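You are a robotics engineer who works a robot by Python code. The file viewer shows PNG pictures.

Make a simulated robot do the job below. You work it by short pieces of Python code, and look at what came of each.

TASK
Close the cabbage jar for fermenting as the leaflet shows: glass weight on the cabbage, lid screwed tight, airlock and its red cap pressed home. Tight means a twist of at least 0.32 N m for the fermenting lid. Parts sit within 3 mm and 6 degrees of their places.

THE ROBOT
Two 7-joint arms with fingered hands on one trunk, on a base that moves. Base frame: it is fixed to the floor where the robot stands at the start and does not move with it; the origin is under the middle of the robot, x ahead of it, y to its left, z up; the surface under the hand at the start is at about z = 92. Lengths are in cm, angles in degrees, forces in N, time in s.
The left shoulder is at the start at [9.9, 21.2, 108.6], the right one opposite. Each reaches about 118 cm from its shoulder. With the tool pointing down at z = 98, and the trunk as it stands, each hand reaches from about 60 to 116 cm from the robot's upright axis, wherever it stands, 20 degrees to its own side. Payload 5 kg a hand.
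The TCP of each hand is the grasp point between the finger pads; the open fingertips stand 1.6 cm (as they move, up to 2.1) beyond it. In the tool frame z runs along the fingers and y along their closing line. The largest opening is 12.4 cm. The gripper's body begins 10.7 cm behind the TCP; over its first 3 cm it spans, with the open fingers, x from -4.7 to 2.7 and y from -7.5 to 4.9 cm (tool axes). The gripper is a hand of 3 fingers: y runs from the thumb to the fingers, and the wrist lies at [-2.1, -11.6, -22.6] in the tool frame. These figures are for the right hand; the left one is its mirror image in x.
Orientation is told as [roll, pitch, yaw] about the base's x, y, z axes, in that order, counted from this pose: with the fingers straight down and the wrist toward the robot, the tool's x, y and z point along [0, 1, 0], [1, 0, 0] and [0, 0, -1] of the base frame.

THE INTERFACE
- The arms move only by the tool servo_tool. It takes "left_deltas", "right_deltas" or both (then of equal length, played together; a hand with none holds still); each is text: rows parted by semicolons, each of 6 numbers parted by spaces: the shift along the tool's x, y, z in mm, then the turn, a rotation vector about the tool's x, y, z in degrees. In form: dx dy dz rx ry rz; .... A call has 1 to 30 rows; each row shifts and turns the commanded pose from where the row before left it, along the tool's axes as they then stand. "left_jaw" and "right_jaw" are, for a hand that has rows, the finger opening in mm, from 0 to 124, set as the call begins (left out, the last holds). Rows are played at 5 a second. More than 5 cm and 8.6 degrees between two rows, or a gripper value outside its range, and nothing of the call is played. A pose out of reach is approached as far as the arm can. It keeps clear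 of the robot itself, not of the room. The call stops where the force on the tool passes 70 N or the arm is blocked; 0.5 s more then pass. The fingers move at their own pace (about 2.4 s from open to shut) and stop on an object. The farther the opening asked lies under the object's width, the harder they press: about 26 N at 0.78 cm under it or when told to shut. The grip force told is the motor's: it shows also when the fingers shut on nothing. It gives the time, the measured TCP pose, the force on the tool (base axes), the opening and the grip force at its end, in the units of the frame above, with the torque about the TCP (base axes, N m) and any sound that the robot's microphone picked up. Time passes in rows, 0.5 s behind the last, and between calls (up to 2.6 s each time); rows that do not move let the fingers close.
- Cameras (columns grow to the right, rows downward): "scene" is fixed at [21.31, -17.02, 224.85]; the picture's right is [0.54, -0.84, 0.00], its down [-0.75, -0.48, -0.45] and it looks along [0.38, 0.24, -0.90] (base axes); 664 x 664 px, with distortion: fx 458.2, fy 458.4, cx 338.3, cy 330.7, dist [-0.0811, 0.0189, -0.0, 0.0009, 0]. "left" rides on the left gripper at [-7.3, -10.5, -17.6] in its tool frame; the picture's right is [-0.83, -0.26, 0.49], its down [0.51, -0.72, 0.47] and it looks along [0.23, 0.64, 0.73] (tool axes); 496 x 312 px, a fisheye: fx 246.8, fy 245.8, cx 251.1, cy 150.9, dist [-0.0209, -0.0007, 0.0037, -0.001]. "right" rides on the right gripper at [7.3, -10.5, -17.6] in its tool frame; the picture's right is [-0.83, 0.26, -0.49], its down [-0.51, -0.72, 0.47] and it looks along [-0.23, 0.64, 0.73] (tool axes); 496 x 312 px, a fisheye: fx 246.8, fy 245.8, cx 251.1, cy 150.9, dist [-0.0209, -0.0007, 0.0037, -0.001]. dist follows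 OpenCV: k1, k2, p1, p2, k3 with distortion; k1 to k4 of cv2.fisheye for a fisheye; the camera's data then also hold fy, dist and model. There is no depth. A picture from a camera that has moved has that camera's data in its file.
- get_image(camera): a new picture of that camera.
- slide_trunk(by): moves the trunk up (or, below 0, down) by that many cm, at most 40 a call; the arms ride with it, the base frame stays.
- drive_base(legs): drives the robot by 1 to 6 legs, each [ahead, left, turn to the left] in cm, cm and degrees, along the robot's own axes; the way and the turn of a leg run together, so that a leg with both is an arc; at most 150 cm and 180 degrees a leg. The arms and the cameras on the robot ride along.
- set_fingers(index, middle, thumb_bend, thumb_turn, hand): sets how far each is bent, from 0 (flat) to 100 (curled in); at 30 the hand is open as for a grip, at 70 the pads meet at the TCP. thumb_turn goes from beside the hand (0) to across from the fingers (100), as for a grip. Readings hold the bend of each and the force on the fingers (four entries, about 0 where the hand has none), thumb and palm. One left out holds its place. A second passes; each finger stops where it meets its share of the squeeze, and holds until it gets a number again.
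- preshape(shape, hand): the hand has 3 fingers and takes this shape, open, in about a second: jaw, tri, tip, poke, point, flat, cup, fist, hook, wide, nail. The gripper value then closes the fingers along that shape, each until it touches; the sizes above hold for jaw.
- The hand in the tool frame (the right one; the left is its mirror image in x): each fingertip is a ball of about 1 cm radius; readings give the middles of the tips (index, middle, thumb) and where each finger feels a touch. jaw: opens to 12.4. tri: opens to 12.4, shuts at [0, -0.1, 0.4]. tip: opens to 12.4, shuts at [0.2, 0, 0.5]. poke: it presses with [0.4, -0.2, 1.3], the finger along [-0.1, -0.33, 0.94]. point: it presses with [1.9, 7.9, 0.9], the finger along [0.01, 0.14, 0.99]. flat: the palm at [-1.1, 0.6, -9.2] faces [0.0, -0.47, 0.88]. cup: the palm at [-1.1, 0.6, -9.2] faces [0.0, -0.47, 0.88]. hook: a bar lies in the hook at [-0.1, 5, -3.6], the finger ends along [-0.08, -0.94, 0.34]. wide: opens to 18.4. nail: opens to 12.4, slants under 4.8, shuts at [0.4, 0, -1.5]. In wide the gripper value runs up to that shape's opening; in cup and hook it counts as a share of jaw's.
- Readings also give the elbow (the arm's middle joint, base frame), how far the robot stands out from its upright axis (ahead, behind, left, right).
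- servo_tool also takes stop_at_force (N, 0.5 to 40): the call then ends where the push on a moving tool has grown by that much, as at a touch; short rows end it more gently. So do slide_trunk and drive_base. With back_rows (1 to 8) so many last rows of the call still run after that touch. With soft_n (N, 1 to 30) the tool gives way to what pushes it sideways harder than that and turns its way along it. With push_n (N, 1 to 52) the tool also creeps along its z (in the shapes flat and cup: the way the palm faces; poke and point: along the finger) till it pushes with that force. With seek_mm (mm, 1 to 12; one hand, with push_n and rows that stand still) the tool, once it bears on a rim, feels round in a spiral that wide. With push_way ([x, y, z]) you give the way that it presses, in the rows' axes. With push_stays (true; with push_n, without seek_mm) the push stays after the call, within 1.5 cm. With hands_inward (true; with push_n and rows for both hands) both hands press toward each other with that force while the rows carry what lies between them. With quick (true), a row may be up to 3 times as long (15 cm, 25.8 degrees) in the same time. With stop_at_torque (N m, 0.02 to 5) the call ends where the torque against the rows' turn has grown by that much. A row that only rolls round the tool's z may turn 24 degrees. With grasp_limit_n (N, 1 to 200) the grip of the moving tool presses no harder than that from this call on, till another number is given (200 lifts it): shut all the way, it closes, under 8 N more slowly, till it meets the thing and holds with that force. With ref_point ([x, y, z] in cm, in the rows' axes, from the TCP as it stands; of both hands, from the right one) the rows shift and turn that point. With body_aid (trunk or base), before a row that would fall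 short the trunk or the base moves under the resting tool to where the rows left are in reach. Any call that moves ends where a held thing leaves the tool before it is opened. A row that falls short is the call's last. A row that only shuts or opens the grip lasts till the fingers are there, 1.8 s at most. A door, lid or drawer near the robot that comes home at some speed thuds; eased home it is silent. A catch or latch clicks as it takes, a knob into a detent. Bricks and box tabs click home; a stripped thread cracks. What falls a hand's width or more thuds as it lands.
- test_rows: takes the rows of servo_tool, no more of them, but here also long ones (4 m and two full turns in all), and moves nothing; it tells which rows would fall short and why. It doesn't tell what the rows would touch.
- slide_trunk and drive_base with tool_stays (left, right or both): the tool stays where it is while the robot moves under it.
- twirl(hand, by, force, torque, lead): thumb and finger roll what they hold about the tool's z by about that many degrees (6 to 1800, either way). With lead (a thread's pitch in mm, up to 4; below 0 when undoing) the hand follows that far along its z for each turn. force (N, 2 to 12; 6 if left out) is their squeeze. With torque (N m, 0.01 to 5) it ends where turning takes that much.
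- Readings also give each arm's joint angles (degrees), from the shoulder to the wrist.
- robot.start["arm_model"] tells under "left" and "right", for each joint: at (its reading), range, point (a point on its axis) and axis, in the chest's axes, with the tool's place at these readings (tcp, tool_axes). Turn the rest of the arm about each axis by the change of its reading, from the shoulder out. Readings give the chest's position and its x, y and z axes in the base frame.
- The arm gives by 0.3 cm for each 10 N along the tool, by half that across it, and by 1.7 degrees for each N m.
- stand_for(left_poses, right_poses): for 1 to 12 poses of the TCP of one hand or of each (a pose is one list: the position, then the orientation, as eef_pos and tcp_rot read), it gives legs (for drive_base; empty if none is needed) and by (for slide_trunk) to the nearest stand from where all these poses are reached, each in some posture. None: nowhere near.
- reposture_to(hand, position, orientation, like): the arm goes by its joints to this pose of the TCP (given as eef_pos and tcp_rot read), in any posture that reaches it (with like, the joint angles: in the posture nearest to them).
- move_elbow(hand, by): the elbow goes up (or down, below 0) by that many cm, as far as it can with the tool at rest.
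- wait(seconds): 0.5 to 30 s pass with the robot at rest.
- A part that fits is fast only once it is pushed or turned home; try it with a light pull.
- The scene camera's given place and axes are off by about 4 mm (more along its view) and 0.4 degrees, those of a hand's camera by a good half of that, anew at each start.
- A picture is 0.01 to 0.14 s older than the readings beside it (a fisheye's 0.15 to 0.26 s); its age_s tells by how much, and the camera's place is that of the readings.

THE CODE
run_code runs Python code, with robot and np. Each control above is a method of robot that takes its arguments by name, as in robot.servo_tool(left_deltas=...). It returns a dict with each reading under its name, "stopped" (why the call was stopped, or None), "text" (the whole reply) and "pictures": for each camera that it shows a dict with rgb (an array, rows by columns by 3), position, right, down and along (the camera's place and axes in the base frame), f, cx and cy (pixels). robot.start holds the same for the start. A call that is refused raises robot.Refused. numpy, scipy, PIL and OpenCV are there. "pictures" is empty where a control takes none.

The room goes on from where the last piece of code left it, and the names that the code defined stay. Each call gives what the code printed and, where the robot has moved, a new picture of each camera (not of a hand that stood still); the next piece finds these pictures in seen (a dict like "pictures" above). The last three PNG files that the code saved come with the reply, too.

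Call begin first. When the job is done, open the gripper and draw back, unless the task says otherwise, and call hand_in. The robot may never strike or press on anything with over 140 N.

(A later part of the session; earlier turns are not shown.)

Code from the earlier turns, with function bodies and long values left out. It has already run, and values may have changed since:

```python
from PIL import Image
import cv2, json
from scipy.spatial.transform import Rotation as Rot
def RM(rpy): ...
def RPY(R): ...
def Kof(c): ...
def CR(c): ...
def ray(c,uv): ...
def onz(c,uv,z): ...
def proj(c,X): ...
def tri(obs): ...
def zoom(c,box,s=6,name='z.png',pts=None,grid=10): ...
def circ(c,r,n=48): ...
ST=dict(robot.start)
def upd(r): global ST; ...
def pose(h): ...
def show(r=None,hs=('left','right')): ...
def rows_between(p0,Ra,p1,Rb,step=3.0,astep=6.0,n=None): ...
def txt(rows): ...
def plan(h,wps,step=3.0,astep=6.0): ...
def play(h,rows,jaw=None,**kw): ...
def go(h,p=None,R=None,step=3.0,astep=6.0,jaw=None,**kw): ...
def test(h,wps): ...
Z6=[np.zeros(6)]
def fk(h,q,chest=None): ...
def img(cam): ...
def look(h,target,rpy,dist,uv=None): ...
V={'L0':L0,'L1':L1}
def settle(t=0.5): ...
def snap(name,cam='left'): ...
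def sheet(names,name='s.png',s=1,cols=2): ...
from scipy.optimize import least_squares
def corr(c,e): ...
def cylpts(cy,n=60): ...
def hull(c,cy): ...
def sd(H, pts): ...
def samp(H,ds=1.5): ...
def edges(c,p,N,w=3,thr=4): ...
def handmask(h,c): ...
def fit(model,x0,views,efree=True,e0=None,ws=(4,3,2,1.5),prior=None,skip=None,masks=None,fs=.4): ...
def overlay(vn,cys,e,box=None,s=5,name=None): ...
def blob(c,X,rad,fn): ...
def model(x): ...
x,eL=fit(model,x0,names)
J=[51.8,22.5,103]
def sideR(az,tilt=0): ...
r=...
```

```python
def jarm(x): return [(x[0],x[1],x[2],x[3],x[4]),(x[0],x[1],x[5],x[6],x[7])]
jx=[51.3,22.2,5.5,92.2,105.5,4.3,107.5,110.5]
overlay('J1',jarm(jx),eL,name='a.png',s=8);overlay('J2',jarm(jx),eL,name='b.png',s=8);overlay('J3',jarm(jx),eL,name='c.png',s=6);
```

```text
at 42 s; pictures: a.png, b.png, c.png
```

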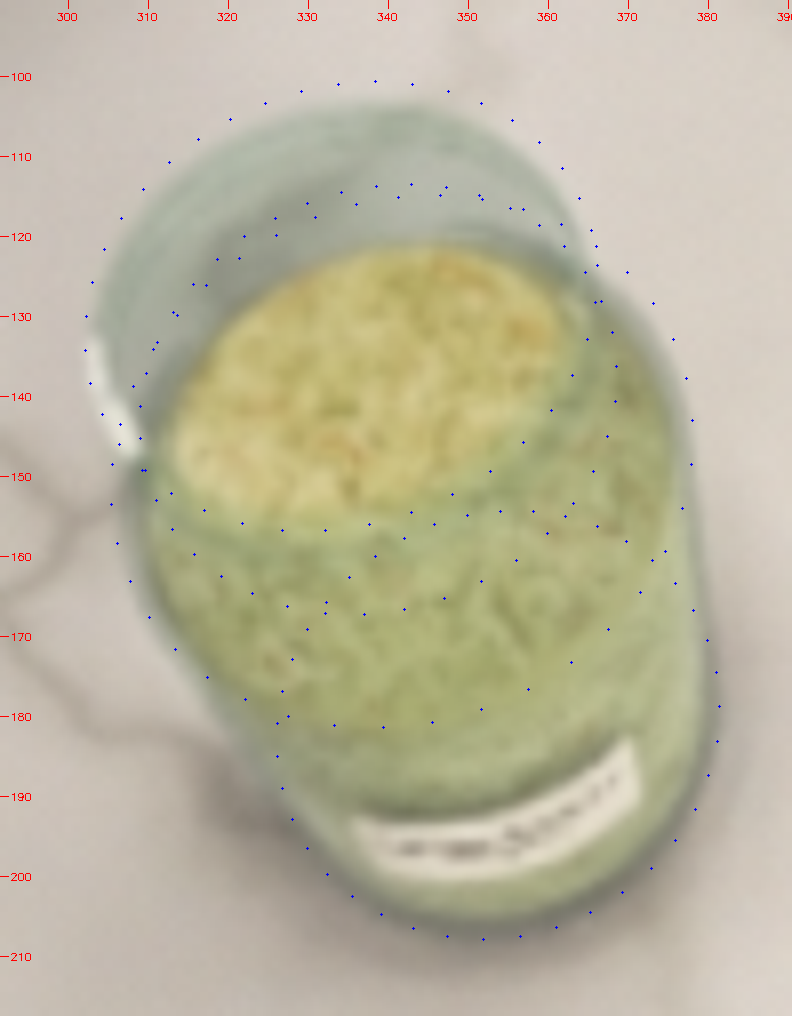

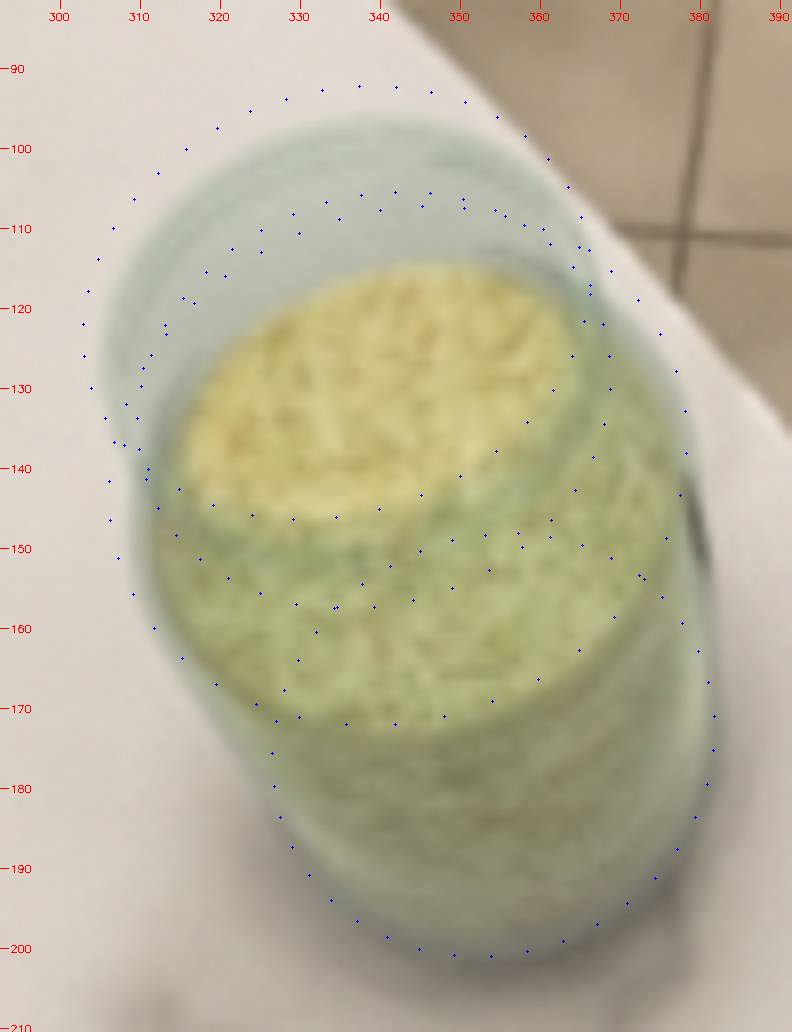

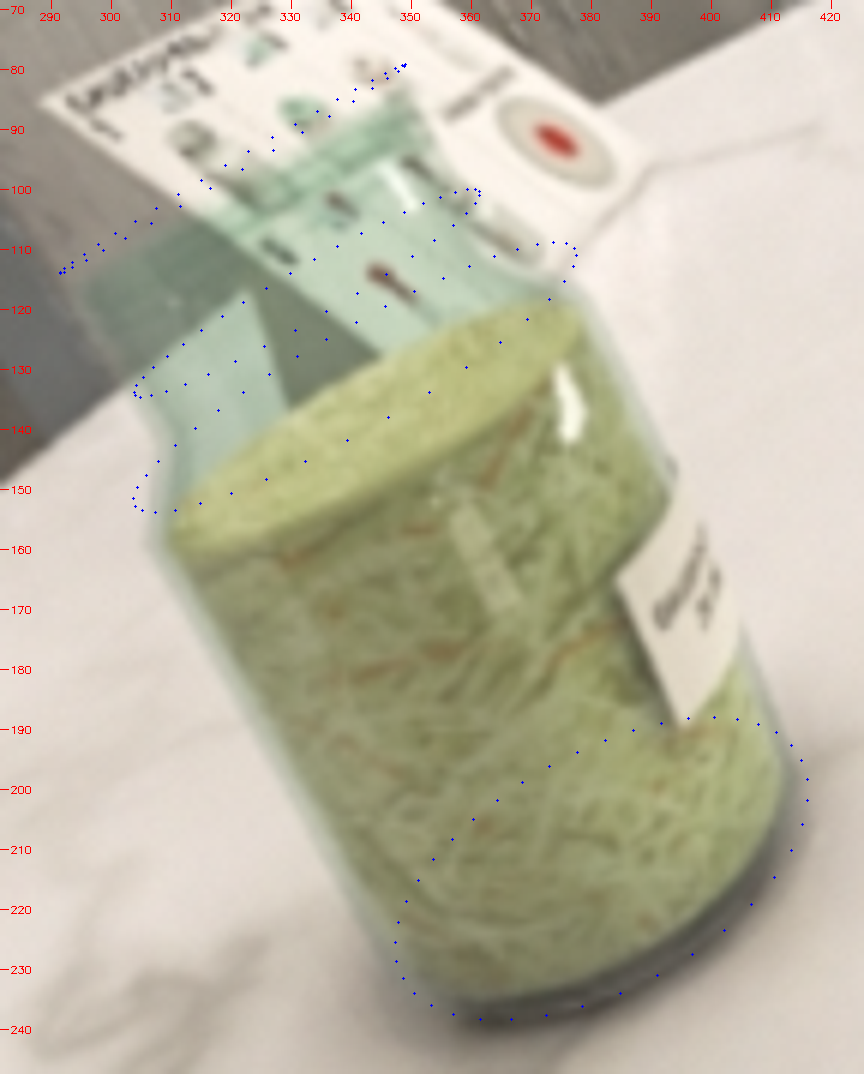

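```python
def fit(model,x0,views,efree=True,e0=None,ws=(4,3,2,1.5),prior=None,use=None,masks=None,fs=.4,ew=3,occl=None,verbose=True,efn=None):
    x=np.array(x0,float); x0=x.copy(); n=len(x); e=np.zeros(6) if e0 is None else np.array(e0)
    for w in ws:
        D=[]
        for vn in views:
            c=corr(V[vn],e); cys=model(x); js=[j for j in range(len(cys)) if use is None or use(vn,j)]; Hs={j:hull(c,cys[j]) for j in js}
            for j,H in Hs.items():
                p,N=samp(H); ok=np.ones(len(p),bool)
                for k,H2 in Hs.items():
                    if k!=j and (occl is None or occl(k,j)): ok&=sd(H2,p)>1.5
                if masks and vn in masks:
                    m=masks[vn]; ok&=~m[np.clip(p[:,1].astype(int),0,m.shape[0]-1),np.clip(p[:,0].astype(int),0,m.shape[1]-1)]
                if ok.sum()>3:
                    cc=c
                    if efn: cc=dict(c); cc['rgb']=efn(c['rgb'].astype(float),j)
                    q=edges(cc,p[ok],N[ok],w)
                    if len(q): D.append((vn,j,q))
        def res(z):
            ee=z[n:] if efree else e; cys=model(z[:n]); cs={vn:corr(V[vn],ee) for vn in views}
            r=[sd(hull(cs[vn],cys[j]),q) for vn,j,q in D]
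            if efree: r.append(np.tile(np.r_[ee[:3]/.2,ee[3:]/.25]*.2,int((ew/.2)**2)))
            r.append((z[:n]-x0)*(0.05 if prior is None else prior))
            return np.concatenate(r)
        s=least_squares(res,np.r_[x,e] if efree else x,loss='soft_l1',f_scale=fs,max_nfev=10,x_scale=1.)
        x=s.x[:n]; e=s.x[n:] if efree else e
    nd=sum(len(d[2]) for d in D)
    if verbose: print('n',nd,'med',np.median(np.abs(s.fun[:nd])).round(3),'rms',s.fun[:nd].std().round(3))
    return x,e
xb=x.copy()
def allm(z):
    j=z[26:]
    return model(z[:26])+[(j[0],j[1],j[2],j[3],j[4]),(j[0],j[1],j[5],107.3,j[6])]
def efn(a,j):
    if j==8: g=(a[...,1]-a[...,2])*2; return np.stack([g,g*0,g*0],-1)
    if j==9: g=(a[...,1]-a[...,0])*4; return np.stack([g,g*0,g*0],-1)
    return a
def use(vn,j):
    if vn[0]=='J': return j>=8
    if vn=='L0': return j>=8
    if vn=='L6': return j in (0,1,2,4,5,8,9)
    return j<8
def occl(k,j): return (k,j) not in {(0,1),(9,8)}
z0=np.r_[xb,51.3,22.2,5.1,92.5,104.5,4.25,109.9]
views=['L0','L1','L2','L3','L4','L5','L6','J1','J2','J3']
for ew in (1,3):
    z,e=fit(allm,z0,views,e0=eL*.5,ws=(3,2,1.5),use=use,occl=occl,efn=efn,ew=ew)
    print(e)
    for n,cy in zip('lid grom weight knob caphead capstem airlock collar cabbage neck'.split(),allm(z)): print(n,np.array(cy))
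eL=e;ALL=allm(z)
overlay('J1',ALL[8:],eL,name='a.png',s=8);overlay('J2',ALL[8:],eL,name='b.png',s=8);overlay('J3',ALL[8:],eL,name='c.png',s=6);
```

```text
n 2931 med 0.311 rms 0.463
[-0.1  -0.05  0.19 -0.13  0.59  0.1 ]
lid [51.24 74.33  4.68 93.25 95.  ]
grom [51.24 74.33  0.96 95.   95.44]
weight [55.65 65.    3.44 93.25 94.84]
knob [55.65 65.    1.15 94.84 97.05]
caphead [48.55 62.85  1.81 97.23 98.31]
capstem [48.55 62.85  0.98 93.25 97.23]
airlock [ 53.43  84.96   1.65  96.33 102.81]
collar [53.43 84.96  1.44 93.25 95.31]
cabbage [ 51.3   22.37   5.02  93.17 104.46]
neck [ 51.3   22.37   4.21 107.3  109.89]
n 2936 med 0.324 rms 0.474
[-0.03  0.    0.1  -0.07  0.43  0.08]
lid [51.23 74.34  4.69 93.22 94.99]
grom [51.23 74.34  0.97 94.99 95.42]
weight [55.66 64.99  3.44 93.22 94.84]
knob [55.66 64.99  1.15 94.84 97.02]
caphead [48.55 62.83  1.81 97.2  98.28]
capstem [48.55 62.83  0.99 93.22 97.2 ]
airlock [ 53.41  84.99   1.66  96.31 102.8 ]
collar [53.41 84.99  1.44 93.22 95.29]
cabbage [ 51.3   22.37   5.03  93.13 104.44]
neck [ 51.3   22.37   4.23 107.3  109.87]
at 42 s; pictures: a.png, b.png, c.png
```

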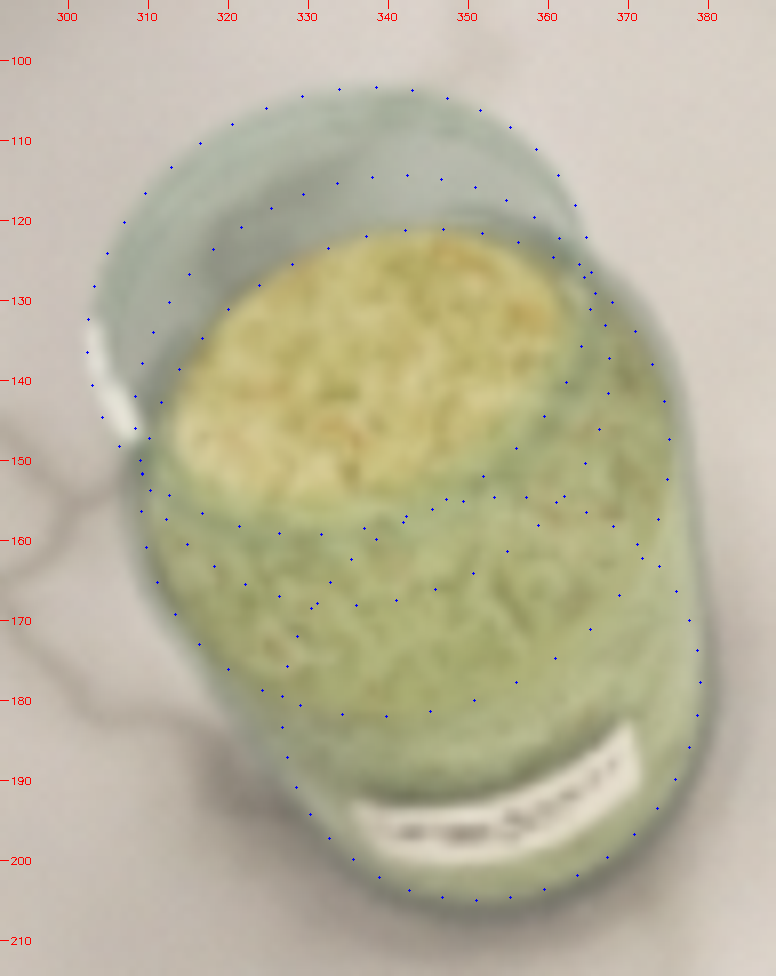

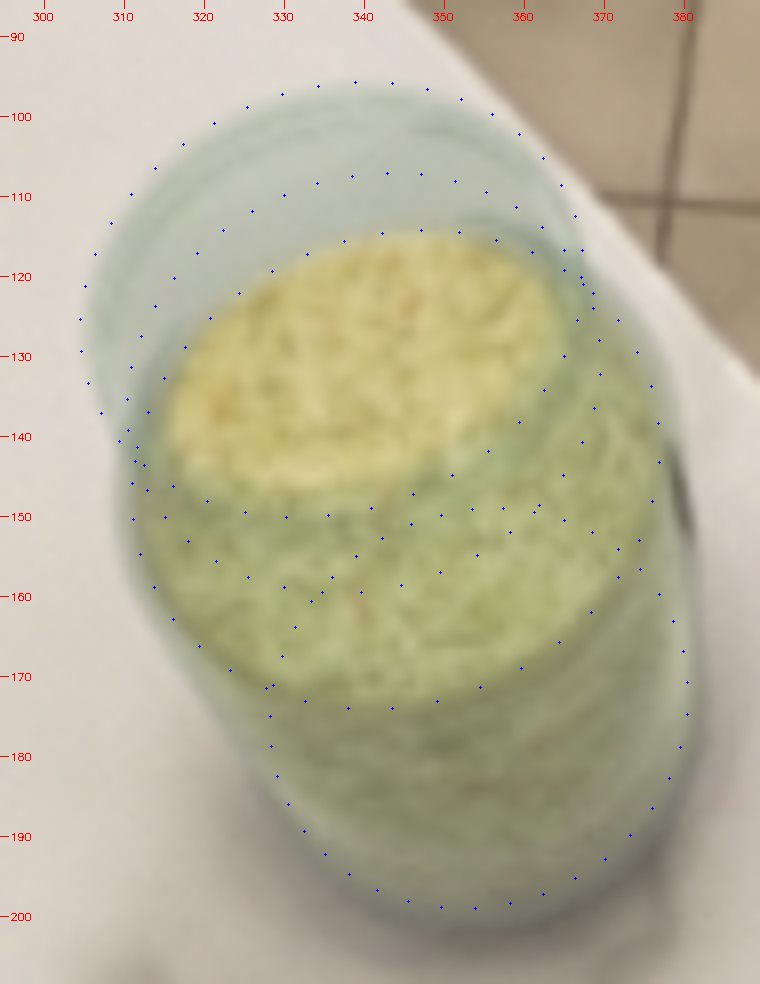

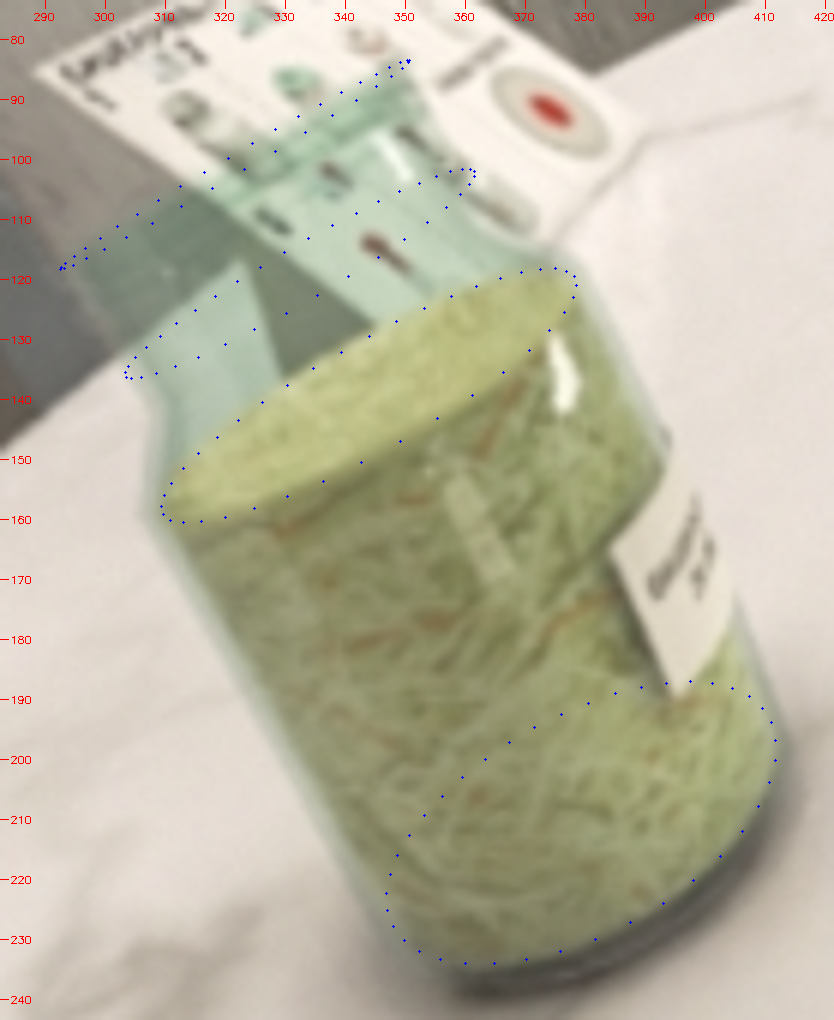

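```python
JC=np.array([51.3,22.37])
r=go('left',[47,40,122],[0,0,-25]); 
r=go('left',[51.3,22.37,117],[0,0,-25]); 
RS=sideR(88,10); c=np.r_[JC,100]
wps=[([58,-18,118],RM([0,-15,0])),(c-RS[:,2]*18+[0,0,6],RS),(c-RS[:,2]*15+[0,0,4],RS)]
test('right',wps)
r=play('right',plan('right',wps)); show(r)
r=upd(robot.preshape(shape='tip',hand='left'))
r=play('left',Z6*6,jaw=23); print(ST['left_fingertips'],ST['left_bend'],ST['left_gripper_width'])
snap('Rtip','right');snap('Ltip','left')
```

```text
9 rows: every row is in reach
right fingertips at the last pose, as now bent (base frame): [[57.8, 8.0, 107.6], [57.8, 7.6, 105.1], [43.5, 8.1, 106.7]]
left t 52.9 pos [51.33, 22.24, 117.05] rot [-0.2, -0.1, -25.2] F [0.7, -0.7, 0.4] T [0.02, -0.02, 0.02] w 12.39 gf 0.1 
    q [-46.7, 113.5, 94.4, 122.2, 85.4, -70.8, 33.8] elb [15.98, 63.53, 129.24] ff [0.1, 0.0, 0.0, 0.0, 0.1, 0.0]
right t 52.9 pos [50.57, 7.55, 106.59] rot [80.2, 0.0, -1.8] F [0.8, 1.0, -0.1] T [-0.04, 0.02, 0.0] w 12.37 gf 0.0 
    q [62.4, 41.5, -46.6, 128.4, 32.1, -33.1, 108.3] elb [17.4, -50.7, 93.51] ff [0.1, 0.0, 0.1, 0.0, 0.0, 0.0]
[[-0.21, 2.08, 0.55], [1.36, -0.42, -5.75], [0.03, -2.23, 0.43]] [62.0, 93.0, 63.0, 100.0] 2.25
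at 59 s; pictures: scene, right, left
```

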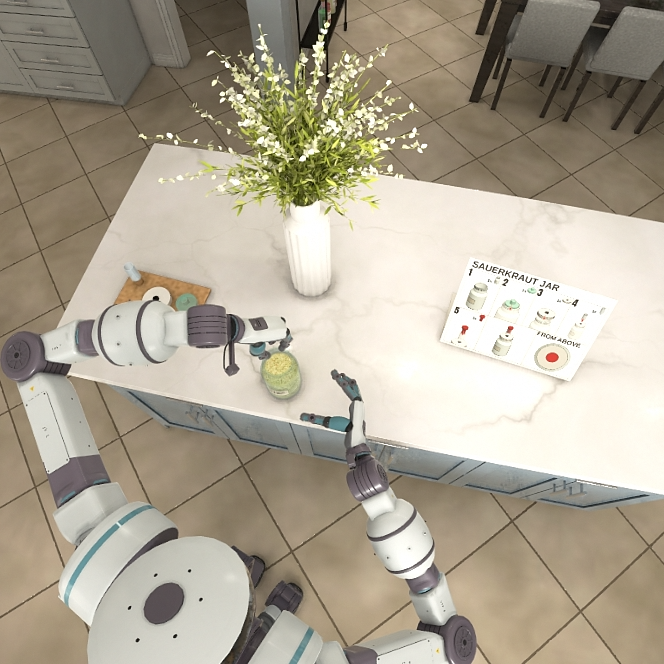

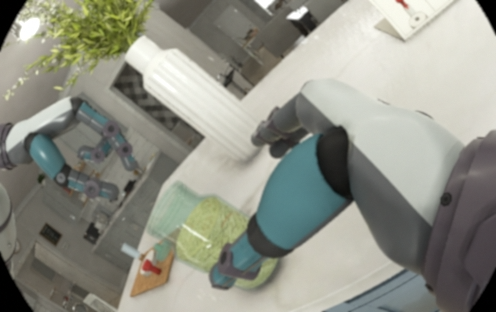

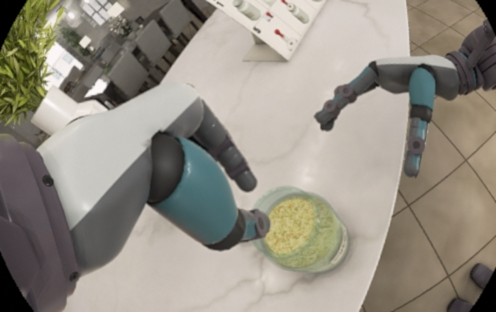

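```python
def rect(c,o,u,v,ur,vr,s=50,name=None,grid=True,pts=None):
    o,u,v=[np.array(a,float) for a in (o,u,v)]
    us=np.arange(ur[0],ur[1],1/s);vs=np.arange(vr[1],vr[0],-1/s)
    U,W=np.meshgrid(us,vs);X=o+U[...,None]*u+W[...,None]*v
    p=proj(c,X.reshape(-1,3)).reshape(*U.shape,2).astype(np.float32)
    a=cv2.remap(c['rgb'],p[...,0],p[...,1],cv2.INTER_CUBIC)
    if grid:
        for x in range(int(np.ceil(ur[0])),int(ur[1])+1):
            for y in range(int(np.ceil(vr[0])),int(vr[1])+1):
                cv2.circle(a,(int((x-ur[0])*s),int((vr[1]-y)*s)),1 if x else 2,(255,0,0),-1)
            cv2.putText(a,str(x),(int((x-ur[0])*s)-5,12),0,.4,(255,0,0),1)
        for y in range(int(np.ceil(vr[0])),int(vr[1])+1): cv2.putText(a,str(y),(2,int((vr[1]-y)*s)+4),0,.4,(255,0,0),1)
    if name: Image.fromarray(a).save(name)
    return a
p,R=pose('left')
rect(V['Rtip'],[p[0],p[1],0],R[:,1],[0,0,1],(-9,9),(103,128),45,'a.png');
print(p)
```

```text
[ 51.47  22.23 116.99]
at 59 s; pictures: a.png
```

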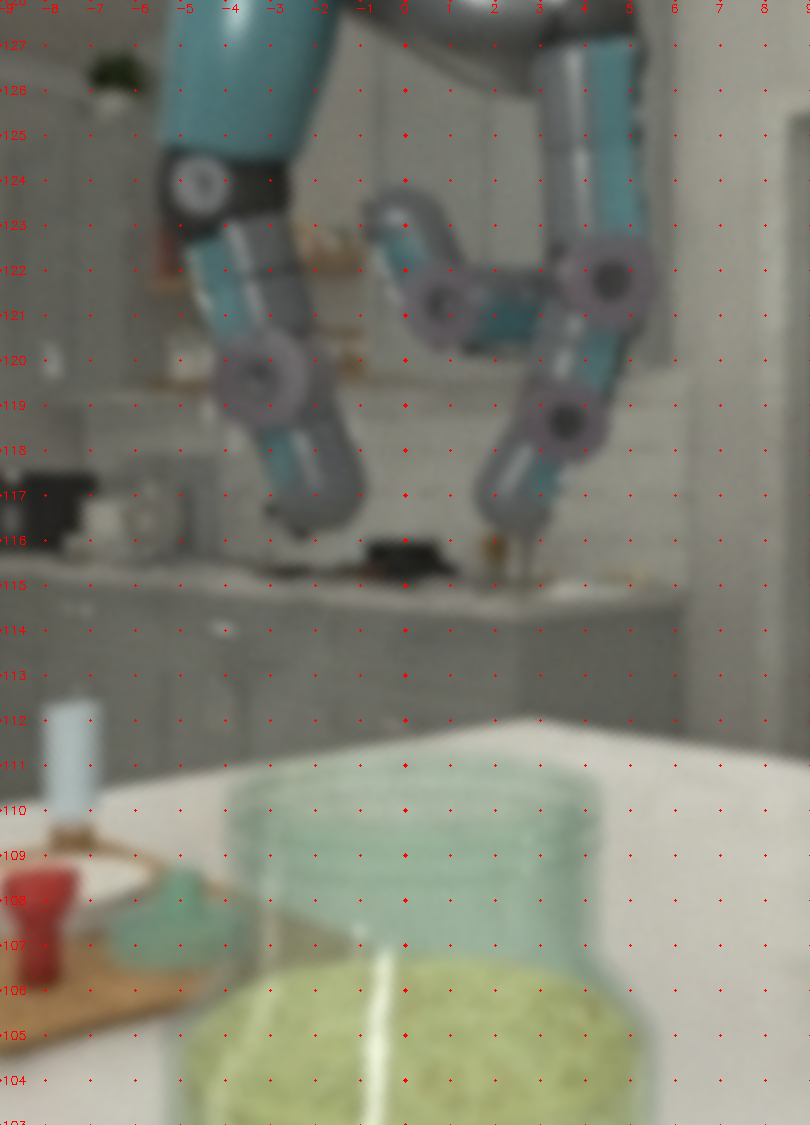

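```python
def goto(h,p=None,R=None,tol=.06,**kw):
    p0,Ra=pose(h); p=p0 if p is None else np.array(p,float); R=Ra if R is None else (np.array(R) if np.ndim(R)==2 else RM(R))
    r=go(h,p,R,**kw)
    for i in range(3):
        if r['stopped']: return r
        settle(); q,Rq=pose(h)
        if np.linalg.norm(q-p)<tol and np.degrees(Rot.from_matrix(Rq.T@R).magnitude())<.25: break
        if i==2: break
        r=go(h,p,R)
    return r
W=np.array([55.66,65.0])
r=go('left',[50,45,120],[0,0,-25]); r=go('left',np.r_[W,104],[0,0,-25],jaw=45)
r=upd(robot.preshape(shape='wide',hand='right')); r=play('right',Z6*3,jaw=160); print(ST['right_fingertips'],ST['right_gripper_width'])
c=np.r_[JC,100]
r=go('right',c-RS[:,2]*12,RS); r=goto('right',c-RS[:,2]*4,RS,step=1.5); show(r)
```

```text
[[0.9, 8.97, -0.81], [-1.64, 8.9, -0.71], [0.11, -9.03, -0.83]] 15.89
left t 71.4 pos [55.91, 64.79, 103.92] rot [-0.1, -0.2, -24.7] F [0.4, 1.0, 0.2] T [0.05, -0.01, 0.01] w 4.26 gf 0.1 
    q [-47.8, 95.0, 78.5, 85.7, 107.7, -59.4, -28.3] elb [1.95, 68.44, 124.22] ff [0.0, 0.0, 0.1, 0.0, 0.0, 0.1]
right t 71.4 pos [51.18, 18.56, 100.69] rot [80.1, 0.1, -1.7] F [0.6, -1.0, 0.3] T [-0.01, 0.0, -0.01] w 15.89 gf 0.1 
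    q [59.3, 26.6, -51.3, 120.4, 19.9, -35.0, 107.1] elb [19.24, -40.34, 86.51] ff [0.0, 0.0, 0.0, 0.1, 0.0, 0.1]
at 71 s; pictures: scene, right, left
```

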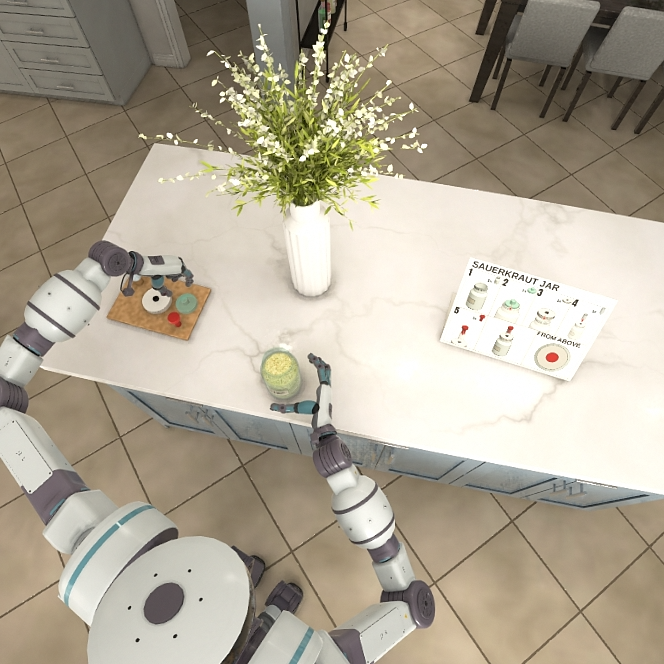

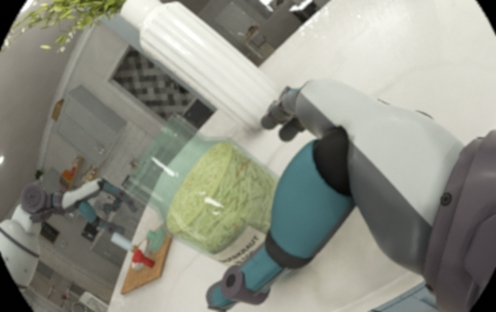

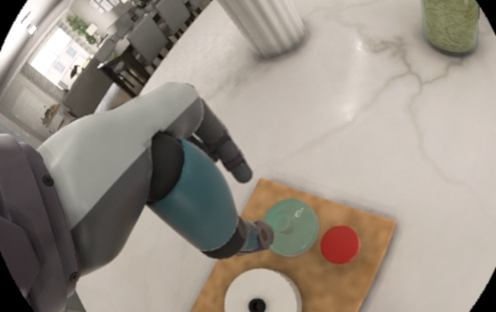

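```python
r=play('right',Z6*4,jaw=135); print(ST['right_fingertips'],ST['right_gripper_width'])
for i in range(4):
    settle(); print(ST['left_eef_pos'],ST['right_eef_pos'],ST['chest position'],ST['robot x, y, heading'])
r=goto('right',c-RS[:,2]*0.2,RS,step=1,stop_at_force=5); show(r,['right'])
```

```text
[[0.78, 7.66, 0.01], [-1.65, 7.7, 0.26], [-0.02, -7.78, -0.08]] 13.52
[55.91, 64.79, 103.92] [51.18, 18.56, 100.7] [-7.27, -0.06, 123.96] [-13.08, -0.06, -0.2]
[55.91, 64.79, 103.92] [51.18, 18.56, 100.7] [-7.27, -0.06, 123.96] [-13.08, -0.06, -0.2]
[55.91, 64.79, 103.92] [51.18, 18.56, 100.7] [-7.27, -0.06, 123.96] [-13.08, -0.06, -0.2]
[55.91, 64.79, 103.92] [51.18, 18.56, 100.7] [-7.27, -0.06, 123.96] [-13.08, -0.06, -0.2]
right t 79.6 pos [51.24, 22.22, 100.07] rot [80.1, 0.1, -2.2] F [-0.4, 0.4, 0.2] T [-0.01, 0.02, 0.0] w 13.52 gf 0.0 
    q [58.3, 21.2, -51.7, 118.0, 16.4, -36.9, 106.4] elb [19.4, -35.64, 84.88] ff [0.0, 0.0, 0.0, 0.0, 0.0, 0.0]
at 80 s; pictures: scene, right
```

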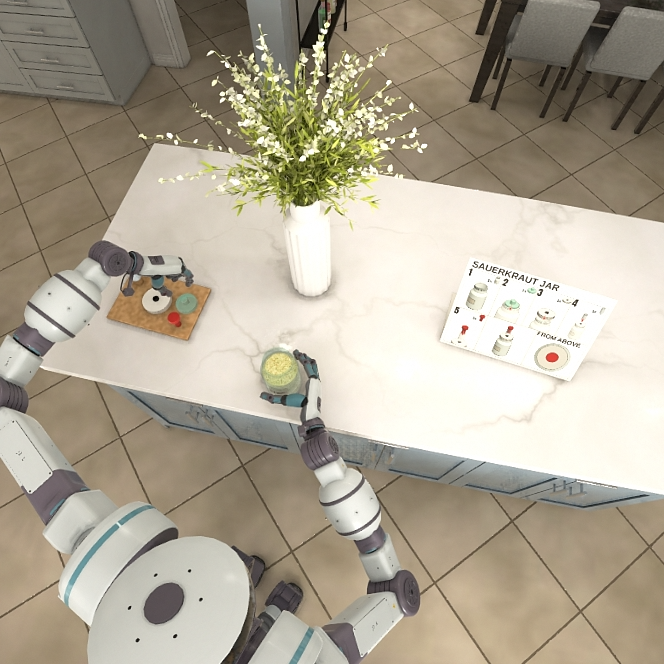

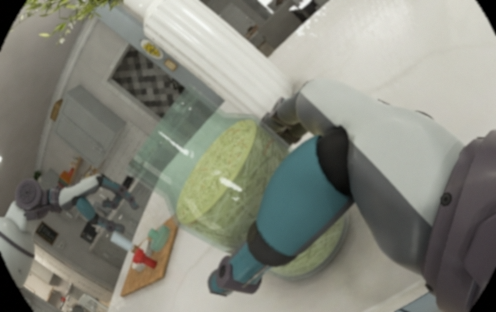

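```python
snap('Rj0','right')
r=play('right',Z6*3,jaw=115); show(r,['right'])
r=play('right',Z6*8,jaw=80,grasp_limit_n=20); settle(1); show(r,['right']); print(r['text'])
snap('Rj1','right')
```

```text
right t 81.9 pos [51.43, 22.15, 100.08] rot [80.1, 0.2, -2.3] F [4.0, -1.8, 1.2] T [0.05, 0.08, -0.02] w 11.41 gf 11.0 
    q [58.4, 21.3, -51.6, 117.9, 16.5, -36.9, 106.4] elb [19.31, -36.18, 84.91] ff [10.3, 0.0, 0.0, 0.0, 5.8, 0.1]
right t 84.6 pos [51.09, 22.06, 100.06] rot [80.1, 0.2, -2.0] F [-3.1, -2.9, 0.1] T [0.01, 0.04, 0.12] w 11.27 gf 20.0 
    q [58.5, 21.5, -51.8, 118.1, 16.8, -36.7, 106.3] elb [19.61, -36.0, 84.89] ff [12.0, 5.2, 0.1, 0.0, 21.8, 0.1]
time: 83.6
left_eef_pos: [55.91, 64.7, 104.1]
left_tcp_rot: [-0.1, -0.2, -24.7]
left_wrist_force: [-0.1, 0.4, -0.1]
left_mean force: [-0.21, -0.04, -0.17]
left_ft_torque: [-0.01, 0.01, 0.01]
left_gripper_width: 4.26
left_grip_force: 0.0
left_shape: tip
left_bend: [55.0, 93.0, 57.0, 100.0]
left_finger forces: [0.0, 0.1, 0.1, 0.0, 0.0, 0.0]
left_fingertips: [[-0.13, 3.13, 0.49], [1.36, -0.42, -5.75], [0.02, -3.28, 0.38]]
left_joint angles: [-47.8, 95.0, 78.5, 85.7, 107.7, -59.4, -28.3]
left_elbow: [1.92, 68.62, 124.54]
right_eef_pos: [51.09, 22.06, 100.06]
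right_tcp_rot: [80.1, 0.2, -2.0]
right_wrist_force: [-2.9, -2.2, 0.4]
right_mean force: [-1.29, -2.85, 0.35]
right_ft_torque: [0.01, 0.06, 0.14]
right_gripper_width: 11.27
right_grip_force: 20.1
right_shape: wide
right_bend: [35.0, 36.0, 33.0, 98.0]
right_finger forces: [12.1, 5.2, 0.0, 0.0, 21.8, 0.0]
right_fingertips: [[0.88, 6.33, 0.65], [-1.51, 6.15, 0.55], [0.07, -6.4, 0.4]]
right_touch: [[1.01, 5.39, -1.07], [-1.51, 5.48, 0.52], [0.26, -5.01, -2.08]]
right_joint angles: [58.5, 21.5, -51.8, 118.1, 16.9, -36.7, 106.3]
right_elbow: [19.61, -36.0, 84.89]
right joints allow a turn about the tool's z of: [120.0, -340.0]
trunk travel left (down, up): [-42.5, 13.9]
robot x, y, heading: [-13.08, -0.06, -0.2]
stands out: [74.7, 26.2, 80.8, 44.9]
chest position: [-7.25, -0.01, 123.91]
chest axes: [[0.8841, -0.0015, -0.4674], [0.0019, 1.0, 0.0003], [0.4674, -0.0012, 0.8841]]
at 85 s; pictures: scene, right
```

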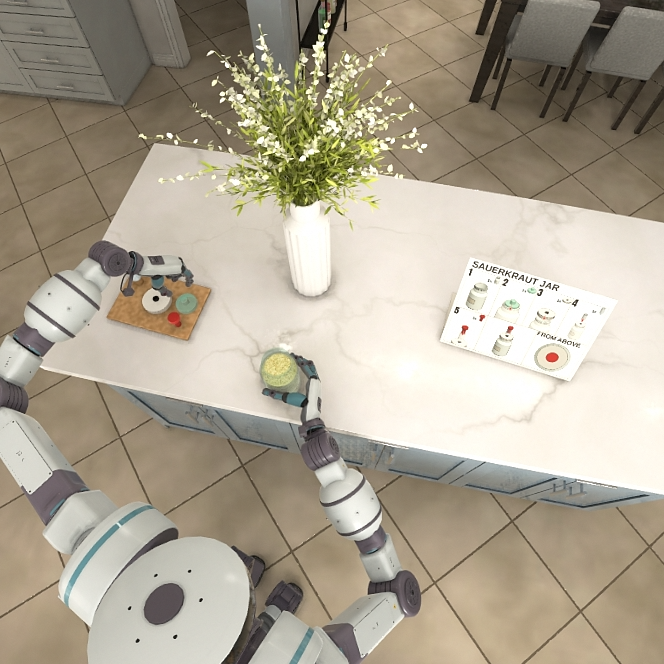

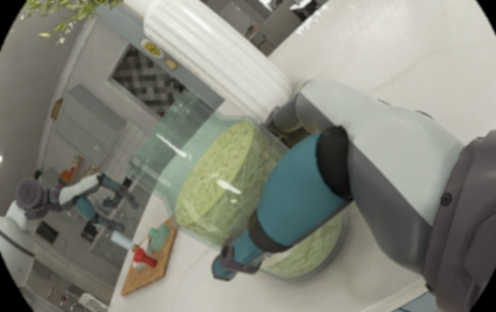

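```python
r=goto('left',np.r_[W,100],[0,0,-25],step=1.5); c=snap('W1'); show(r,['left'])
def mkmask(c,polys):
    m=np.zeros(c['rgb'].shape[:2],np.uint8)
    for p in polys: cv2.fillPoly(m,[np.array(p,np.int32)],1)
    return m>0
p,R=pose('left'); tips=np.array(ST['left_fingertips'])@R.T+p
pts=np.vstack([cylpts(cy,40) for cy in ALL[:6]]+[tips])
zoom(corr(c,eL),(210,140,390,312),6,'a.png',pts);
```

```text
left t 89.7 pos [55.78, 65.03, 100.05] rot [-0.3, 0.3, -24.8] F [0.8, -0.3, -0.8] T [0.0, 0.02, -0.03] w 4.26 gf 0.2 
    q [-49.4, 95.0, 75.5, 85.3, 109.3, -55.5, -30.4] elb [2.43, 68.55, 123.88] ff [0.0, 0.0, 0.1, 0.0, 0.1, 0.0]
at 90 s; pictures: scene, left, a.png
```

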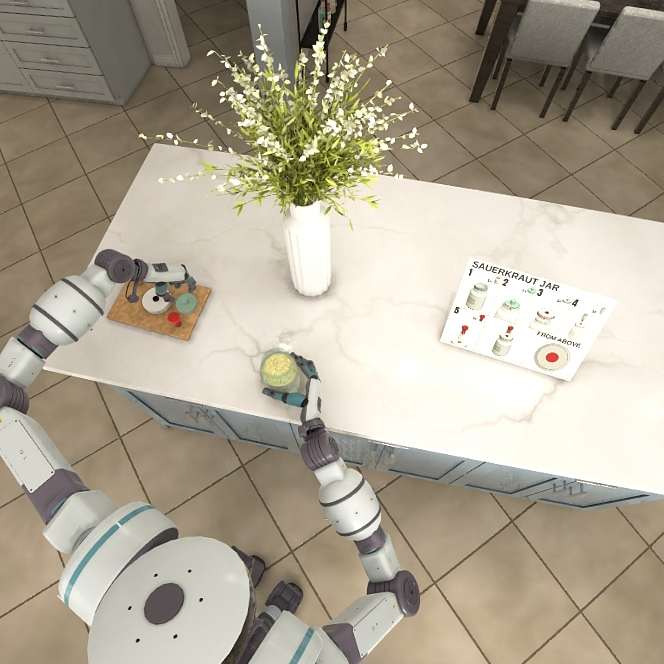

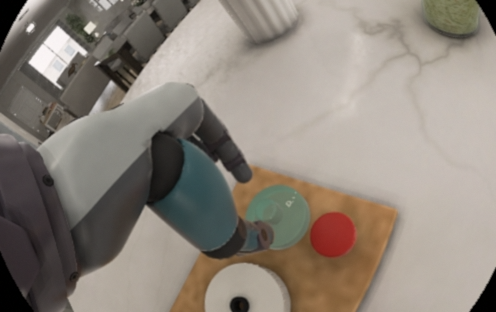

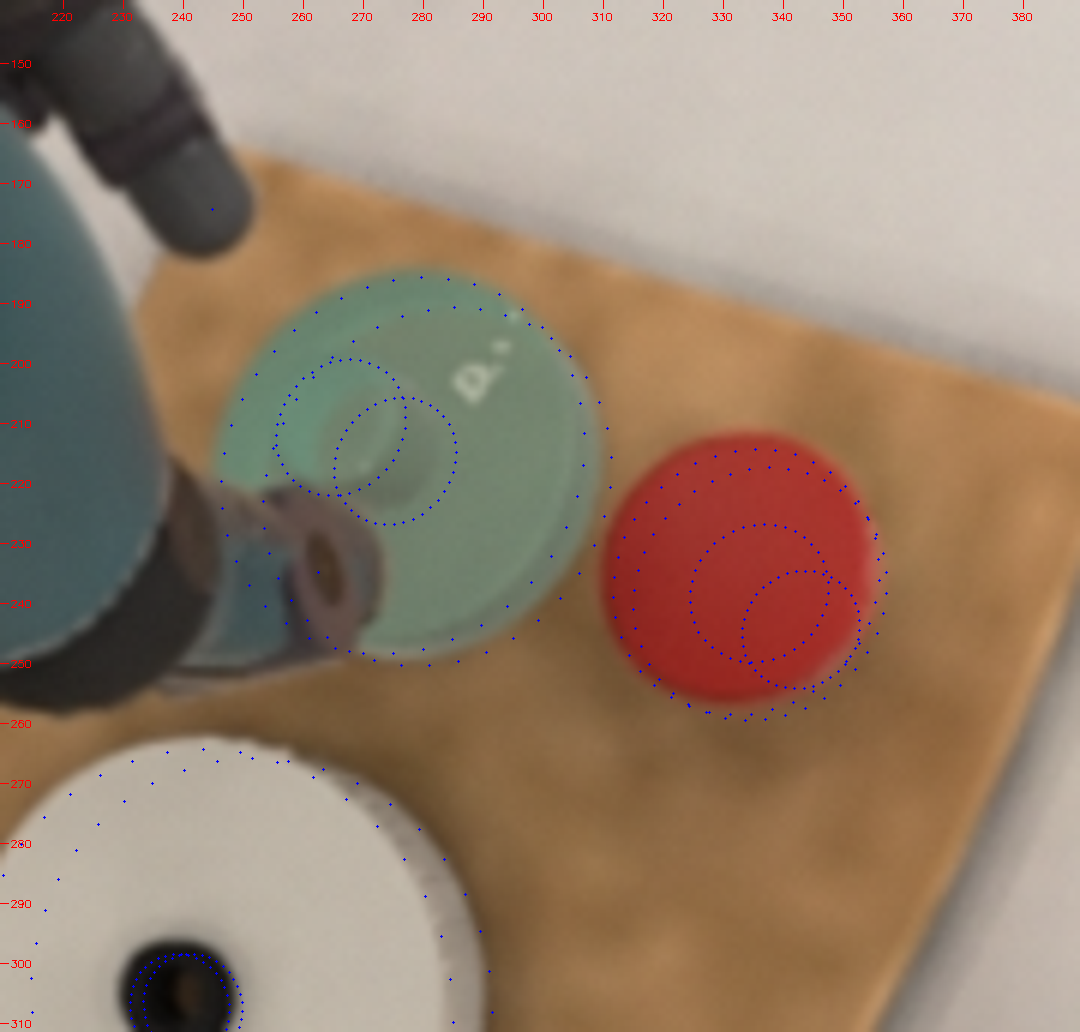

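```python
def mv(h,d,n=None,step=1.0,**kw):
    p,R=pose(h); d=np.array(d,float); return play(h,rows_between(p,R,p+d,R,step,6,n),**kw)
r=mv('left',[0.03,-0.08,-3.08],stop_at_force=4); settle(); show(r,['left'])
r=play('left',Z6*10,jaw=0,grasp_limit_n=12); settle(); show(r,['left']); print(ST['left_fingertips'],ST.get('left_touch'))
snap('W2')
r=mv('left',[0,0,2],step=.5); r=settle(1.5); show(r,['left']); print(ST['left_mean force'],ST['left_fingertips'],ST.get('left_touch'))
```

```text
left t 91.9 pos [55.72, 64.87, 97.06] rot [-0.3, 0.3, -24.8] F [-0.1, 1.6, 1.0] T [0.0, -0.04, 0.01] w 4.26 gf 0.0 
    q [-50.8, 95.1, 73.4, 85.3, 110.3, -52.2, -31.7] elb [2.33, 68.48, 123.67] ff [0.0, 0.1, 0.0, 0.0, 0.0, 0.0]
left t 95.8 pos [55.72, 64.88, 97.05] rot [-0.3, 0.3, -24.8] F [-0.6, -0.6, 0.6] T [-0.02, 0.03, 0.0] w 1.79 gf 11.8 
    q [-50.8, 95.1, 73.4, 85.3, 110.2, -52.2, -31.7] elb [2.13, 68.27, 123.46] ff [11.0, 0.0, 0.0, 0.0, 11.5, 0.0]
[[-0.19, 1.77, 0.62], [1.37, -0.25, -7.1], [-0.03, -1.79, 0.4]] [[-0.14, 1.12, 0.53], None, [-0.01, -1.06, 0.43]]
left t 99.1 pos [55.63, 64.93, 98.82] rot [-0.3, 0.3, -24.8] F [-0.8, 0.0, -1.4] T [-0.01, -0.02, 0.0] w 1.79 gf 11.7 
    q [-49.0, 94.9, 73.8, 85.5, 109.6, -54.2, -30.8] elb [2.3, 68.66, 124.03] ff [10.3, 0.0, 0.0, 0.1, 10.3, 0.1]
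[0.06, -0.04, -1.87] [[-0.19, 1.77, 0.62], [1.37, -0.25, -7.1], [-0.05, -1.9, 0.36]] [[-0.13, 1.22, 0.46], None, [0.0, -1.1, 0.43]]
at 99 s; pictures: scene, left
```

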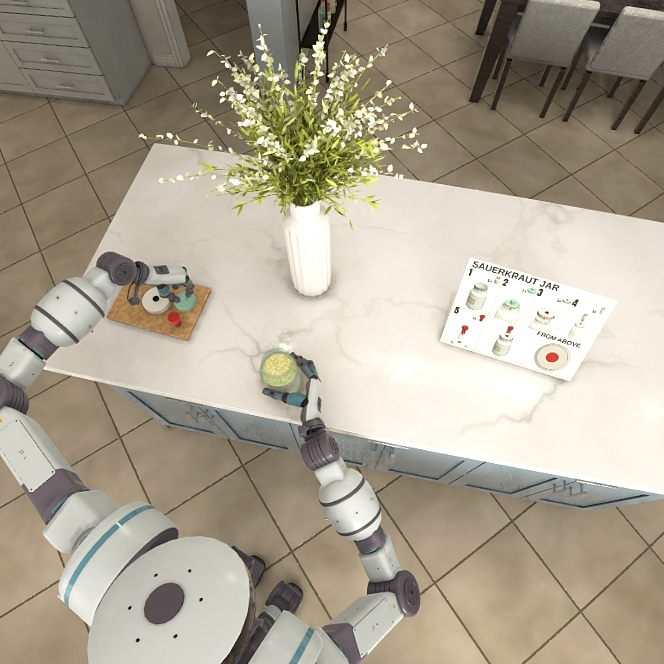

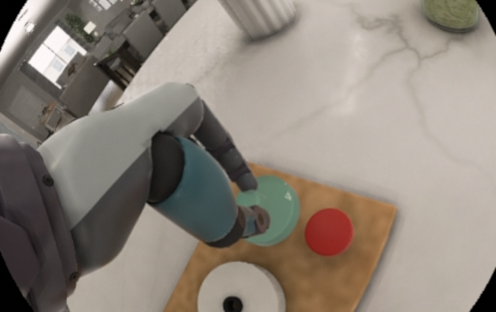

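```python
r=mv('left',[0,0,6],step=1.2)
r=play('left',plan('left',[([54,58,117],None),(np.r_[JC,118],[0,0,-45])],step=2,astep=3))
r=goto('left',np.r_[JC,115.5],[0,0,-45],step=1); show(r)
cl=snap('W3');cr=snap('W3r','right'); print(ST['left_mean force'],ST['left_fingertips'],ST.get('left_touch'))
def side(c,o,ur=(-8,8),vr=(102,122),s=45,name=None):
    d=np.array(o[:2])-np.array(c['position'][:2]); d/=np.linalg.norm(d); u=np.array([d[1],-d[0],0])
    return rect(c,[o[0],o[1],0],u,[0,0,1],ur,vr,s,name),u
print(side(cr,JC,name='a.png')[1])
zoom(cl,(200,140,380,312),6,'b.png');
```

```text
left t 110.0 pos [51.04, 22.31, 115.48] rot [-0.3, -0.1, -44.8] F [-0.8, 0.3, -2.9] T [-0.01, 0.02, 0.0] w 1.61 gf 11.3 
    q [-33.7, 112.7, 76.3, 118.5, 101.4, -58.9, 7.0] elb [13.92, 63.97, 132.68] ff [9.9, 0.0, 0.0, 0.0, 10.1, 0.0]
right t 110.0 pos [51.27, 22.11, 100.07] rot [80.1, 0.0, -2.0] F [2.3, -1.9, 0.1] T [0.01, -0.03, -0.08] w 11.36 gf 19.1 
    q [59.1, 21.8, -52.2, 118.1, 16.6, -36.5, 107.0] elb [19.68, -36.54, 85.2] ff [13.7, 5.1, 0.0, 0.1, 16.9, 0.0]
[0.06, 0.24, -2.31] [[-0.19, 1.77, 0.62], [1.37, -0.25, -7.1], [0.01, -1.91, 0.45]] [[-0.08, 1.05, 0.55], None, [-0.03, -1.07, 0.44]]
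[ 0.82 -0.58  0.  ]
at 111 s; pictures: scene, left, a.png, b.png
```

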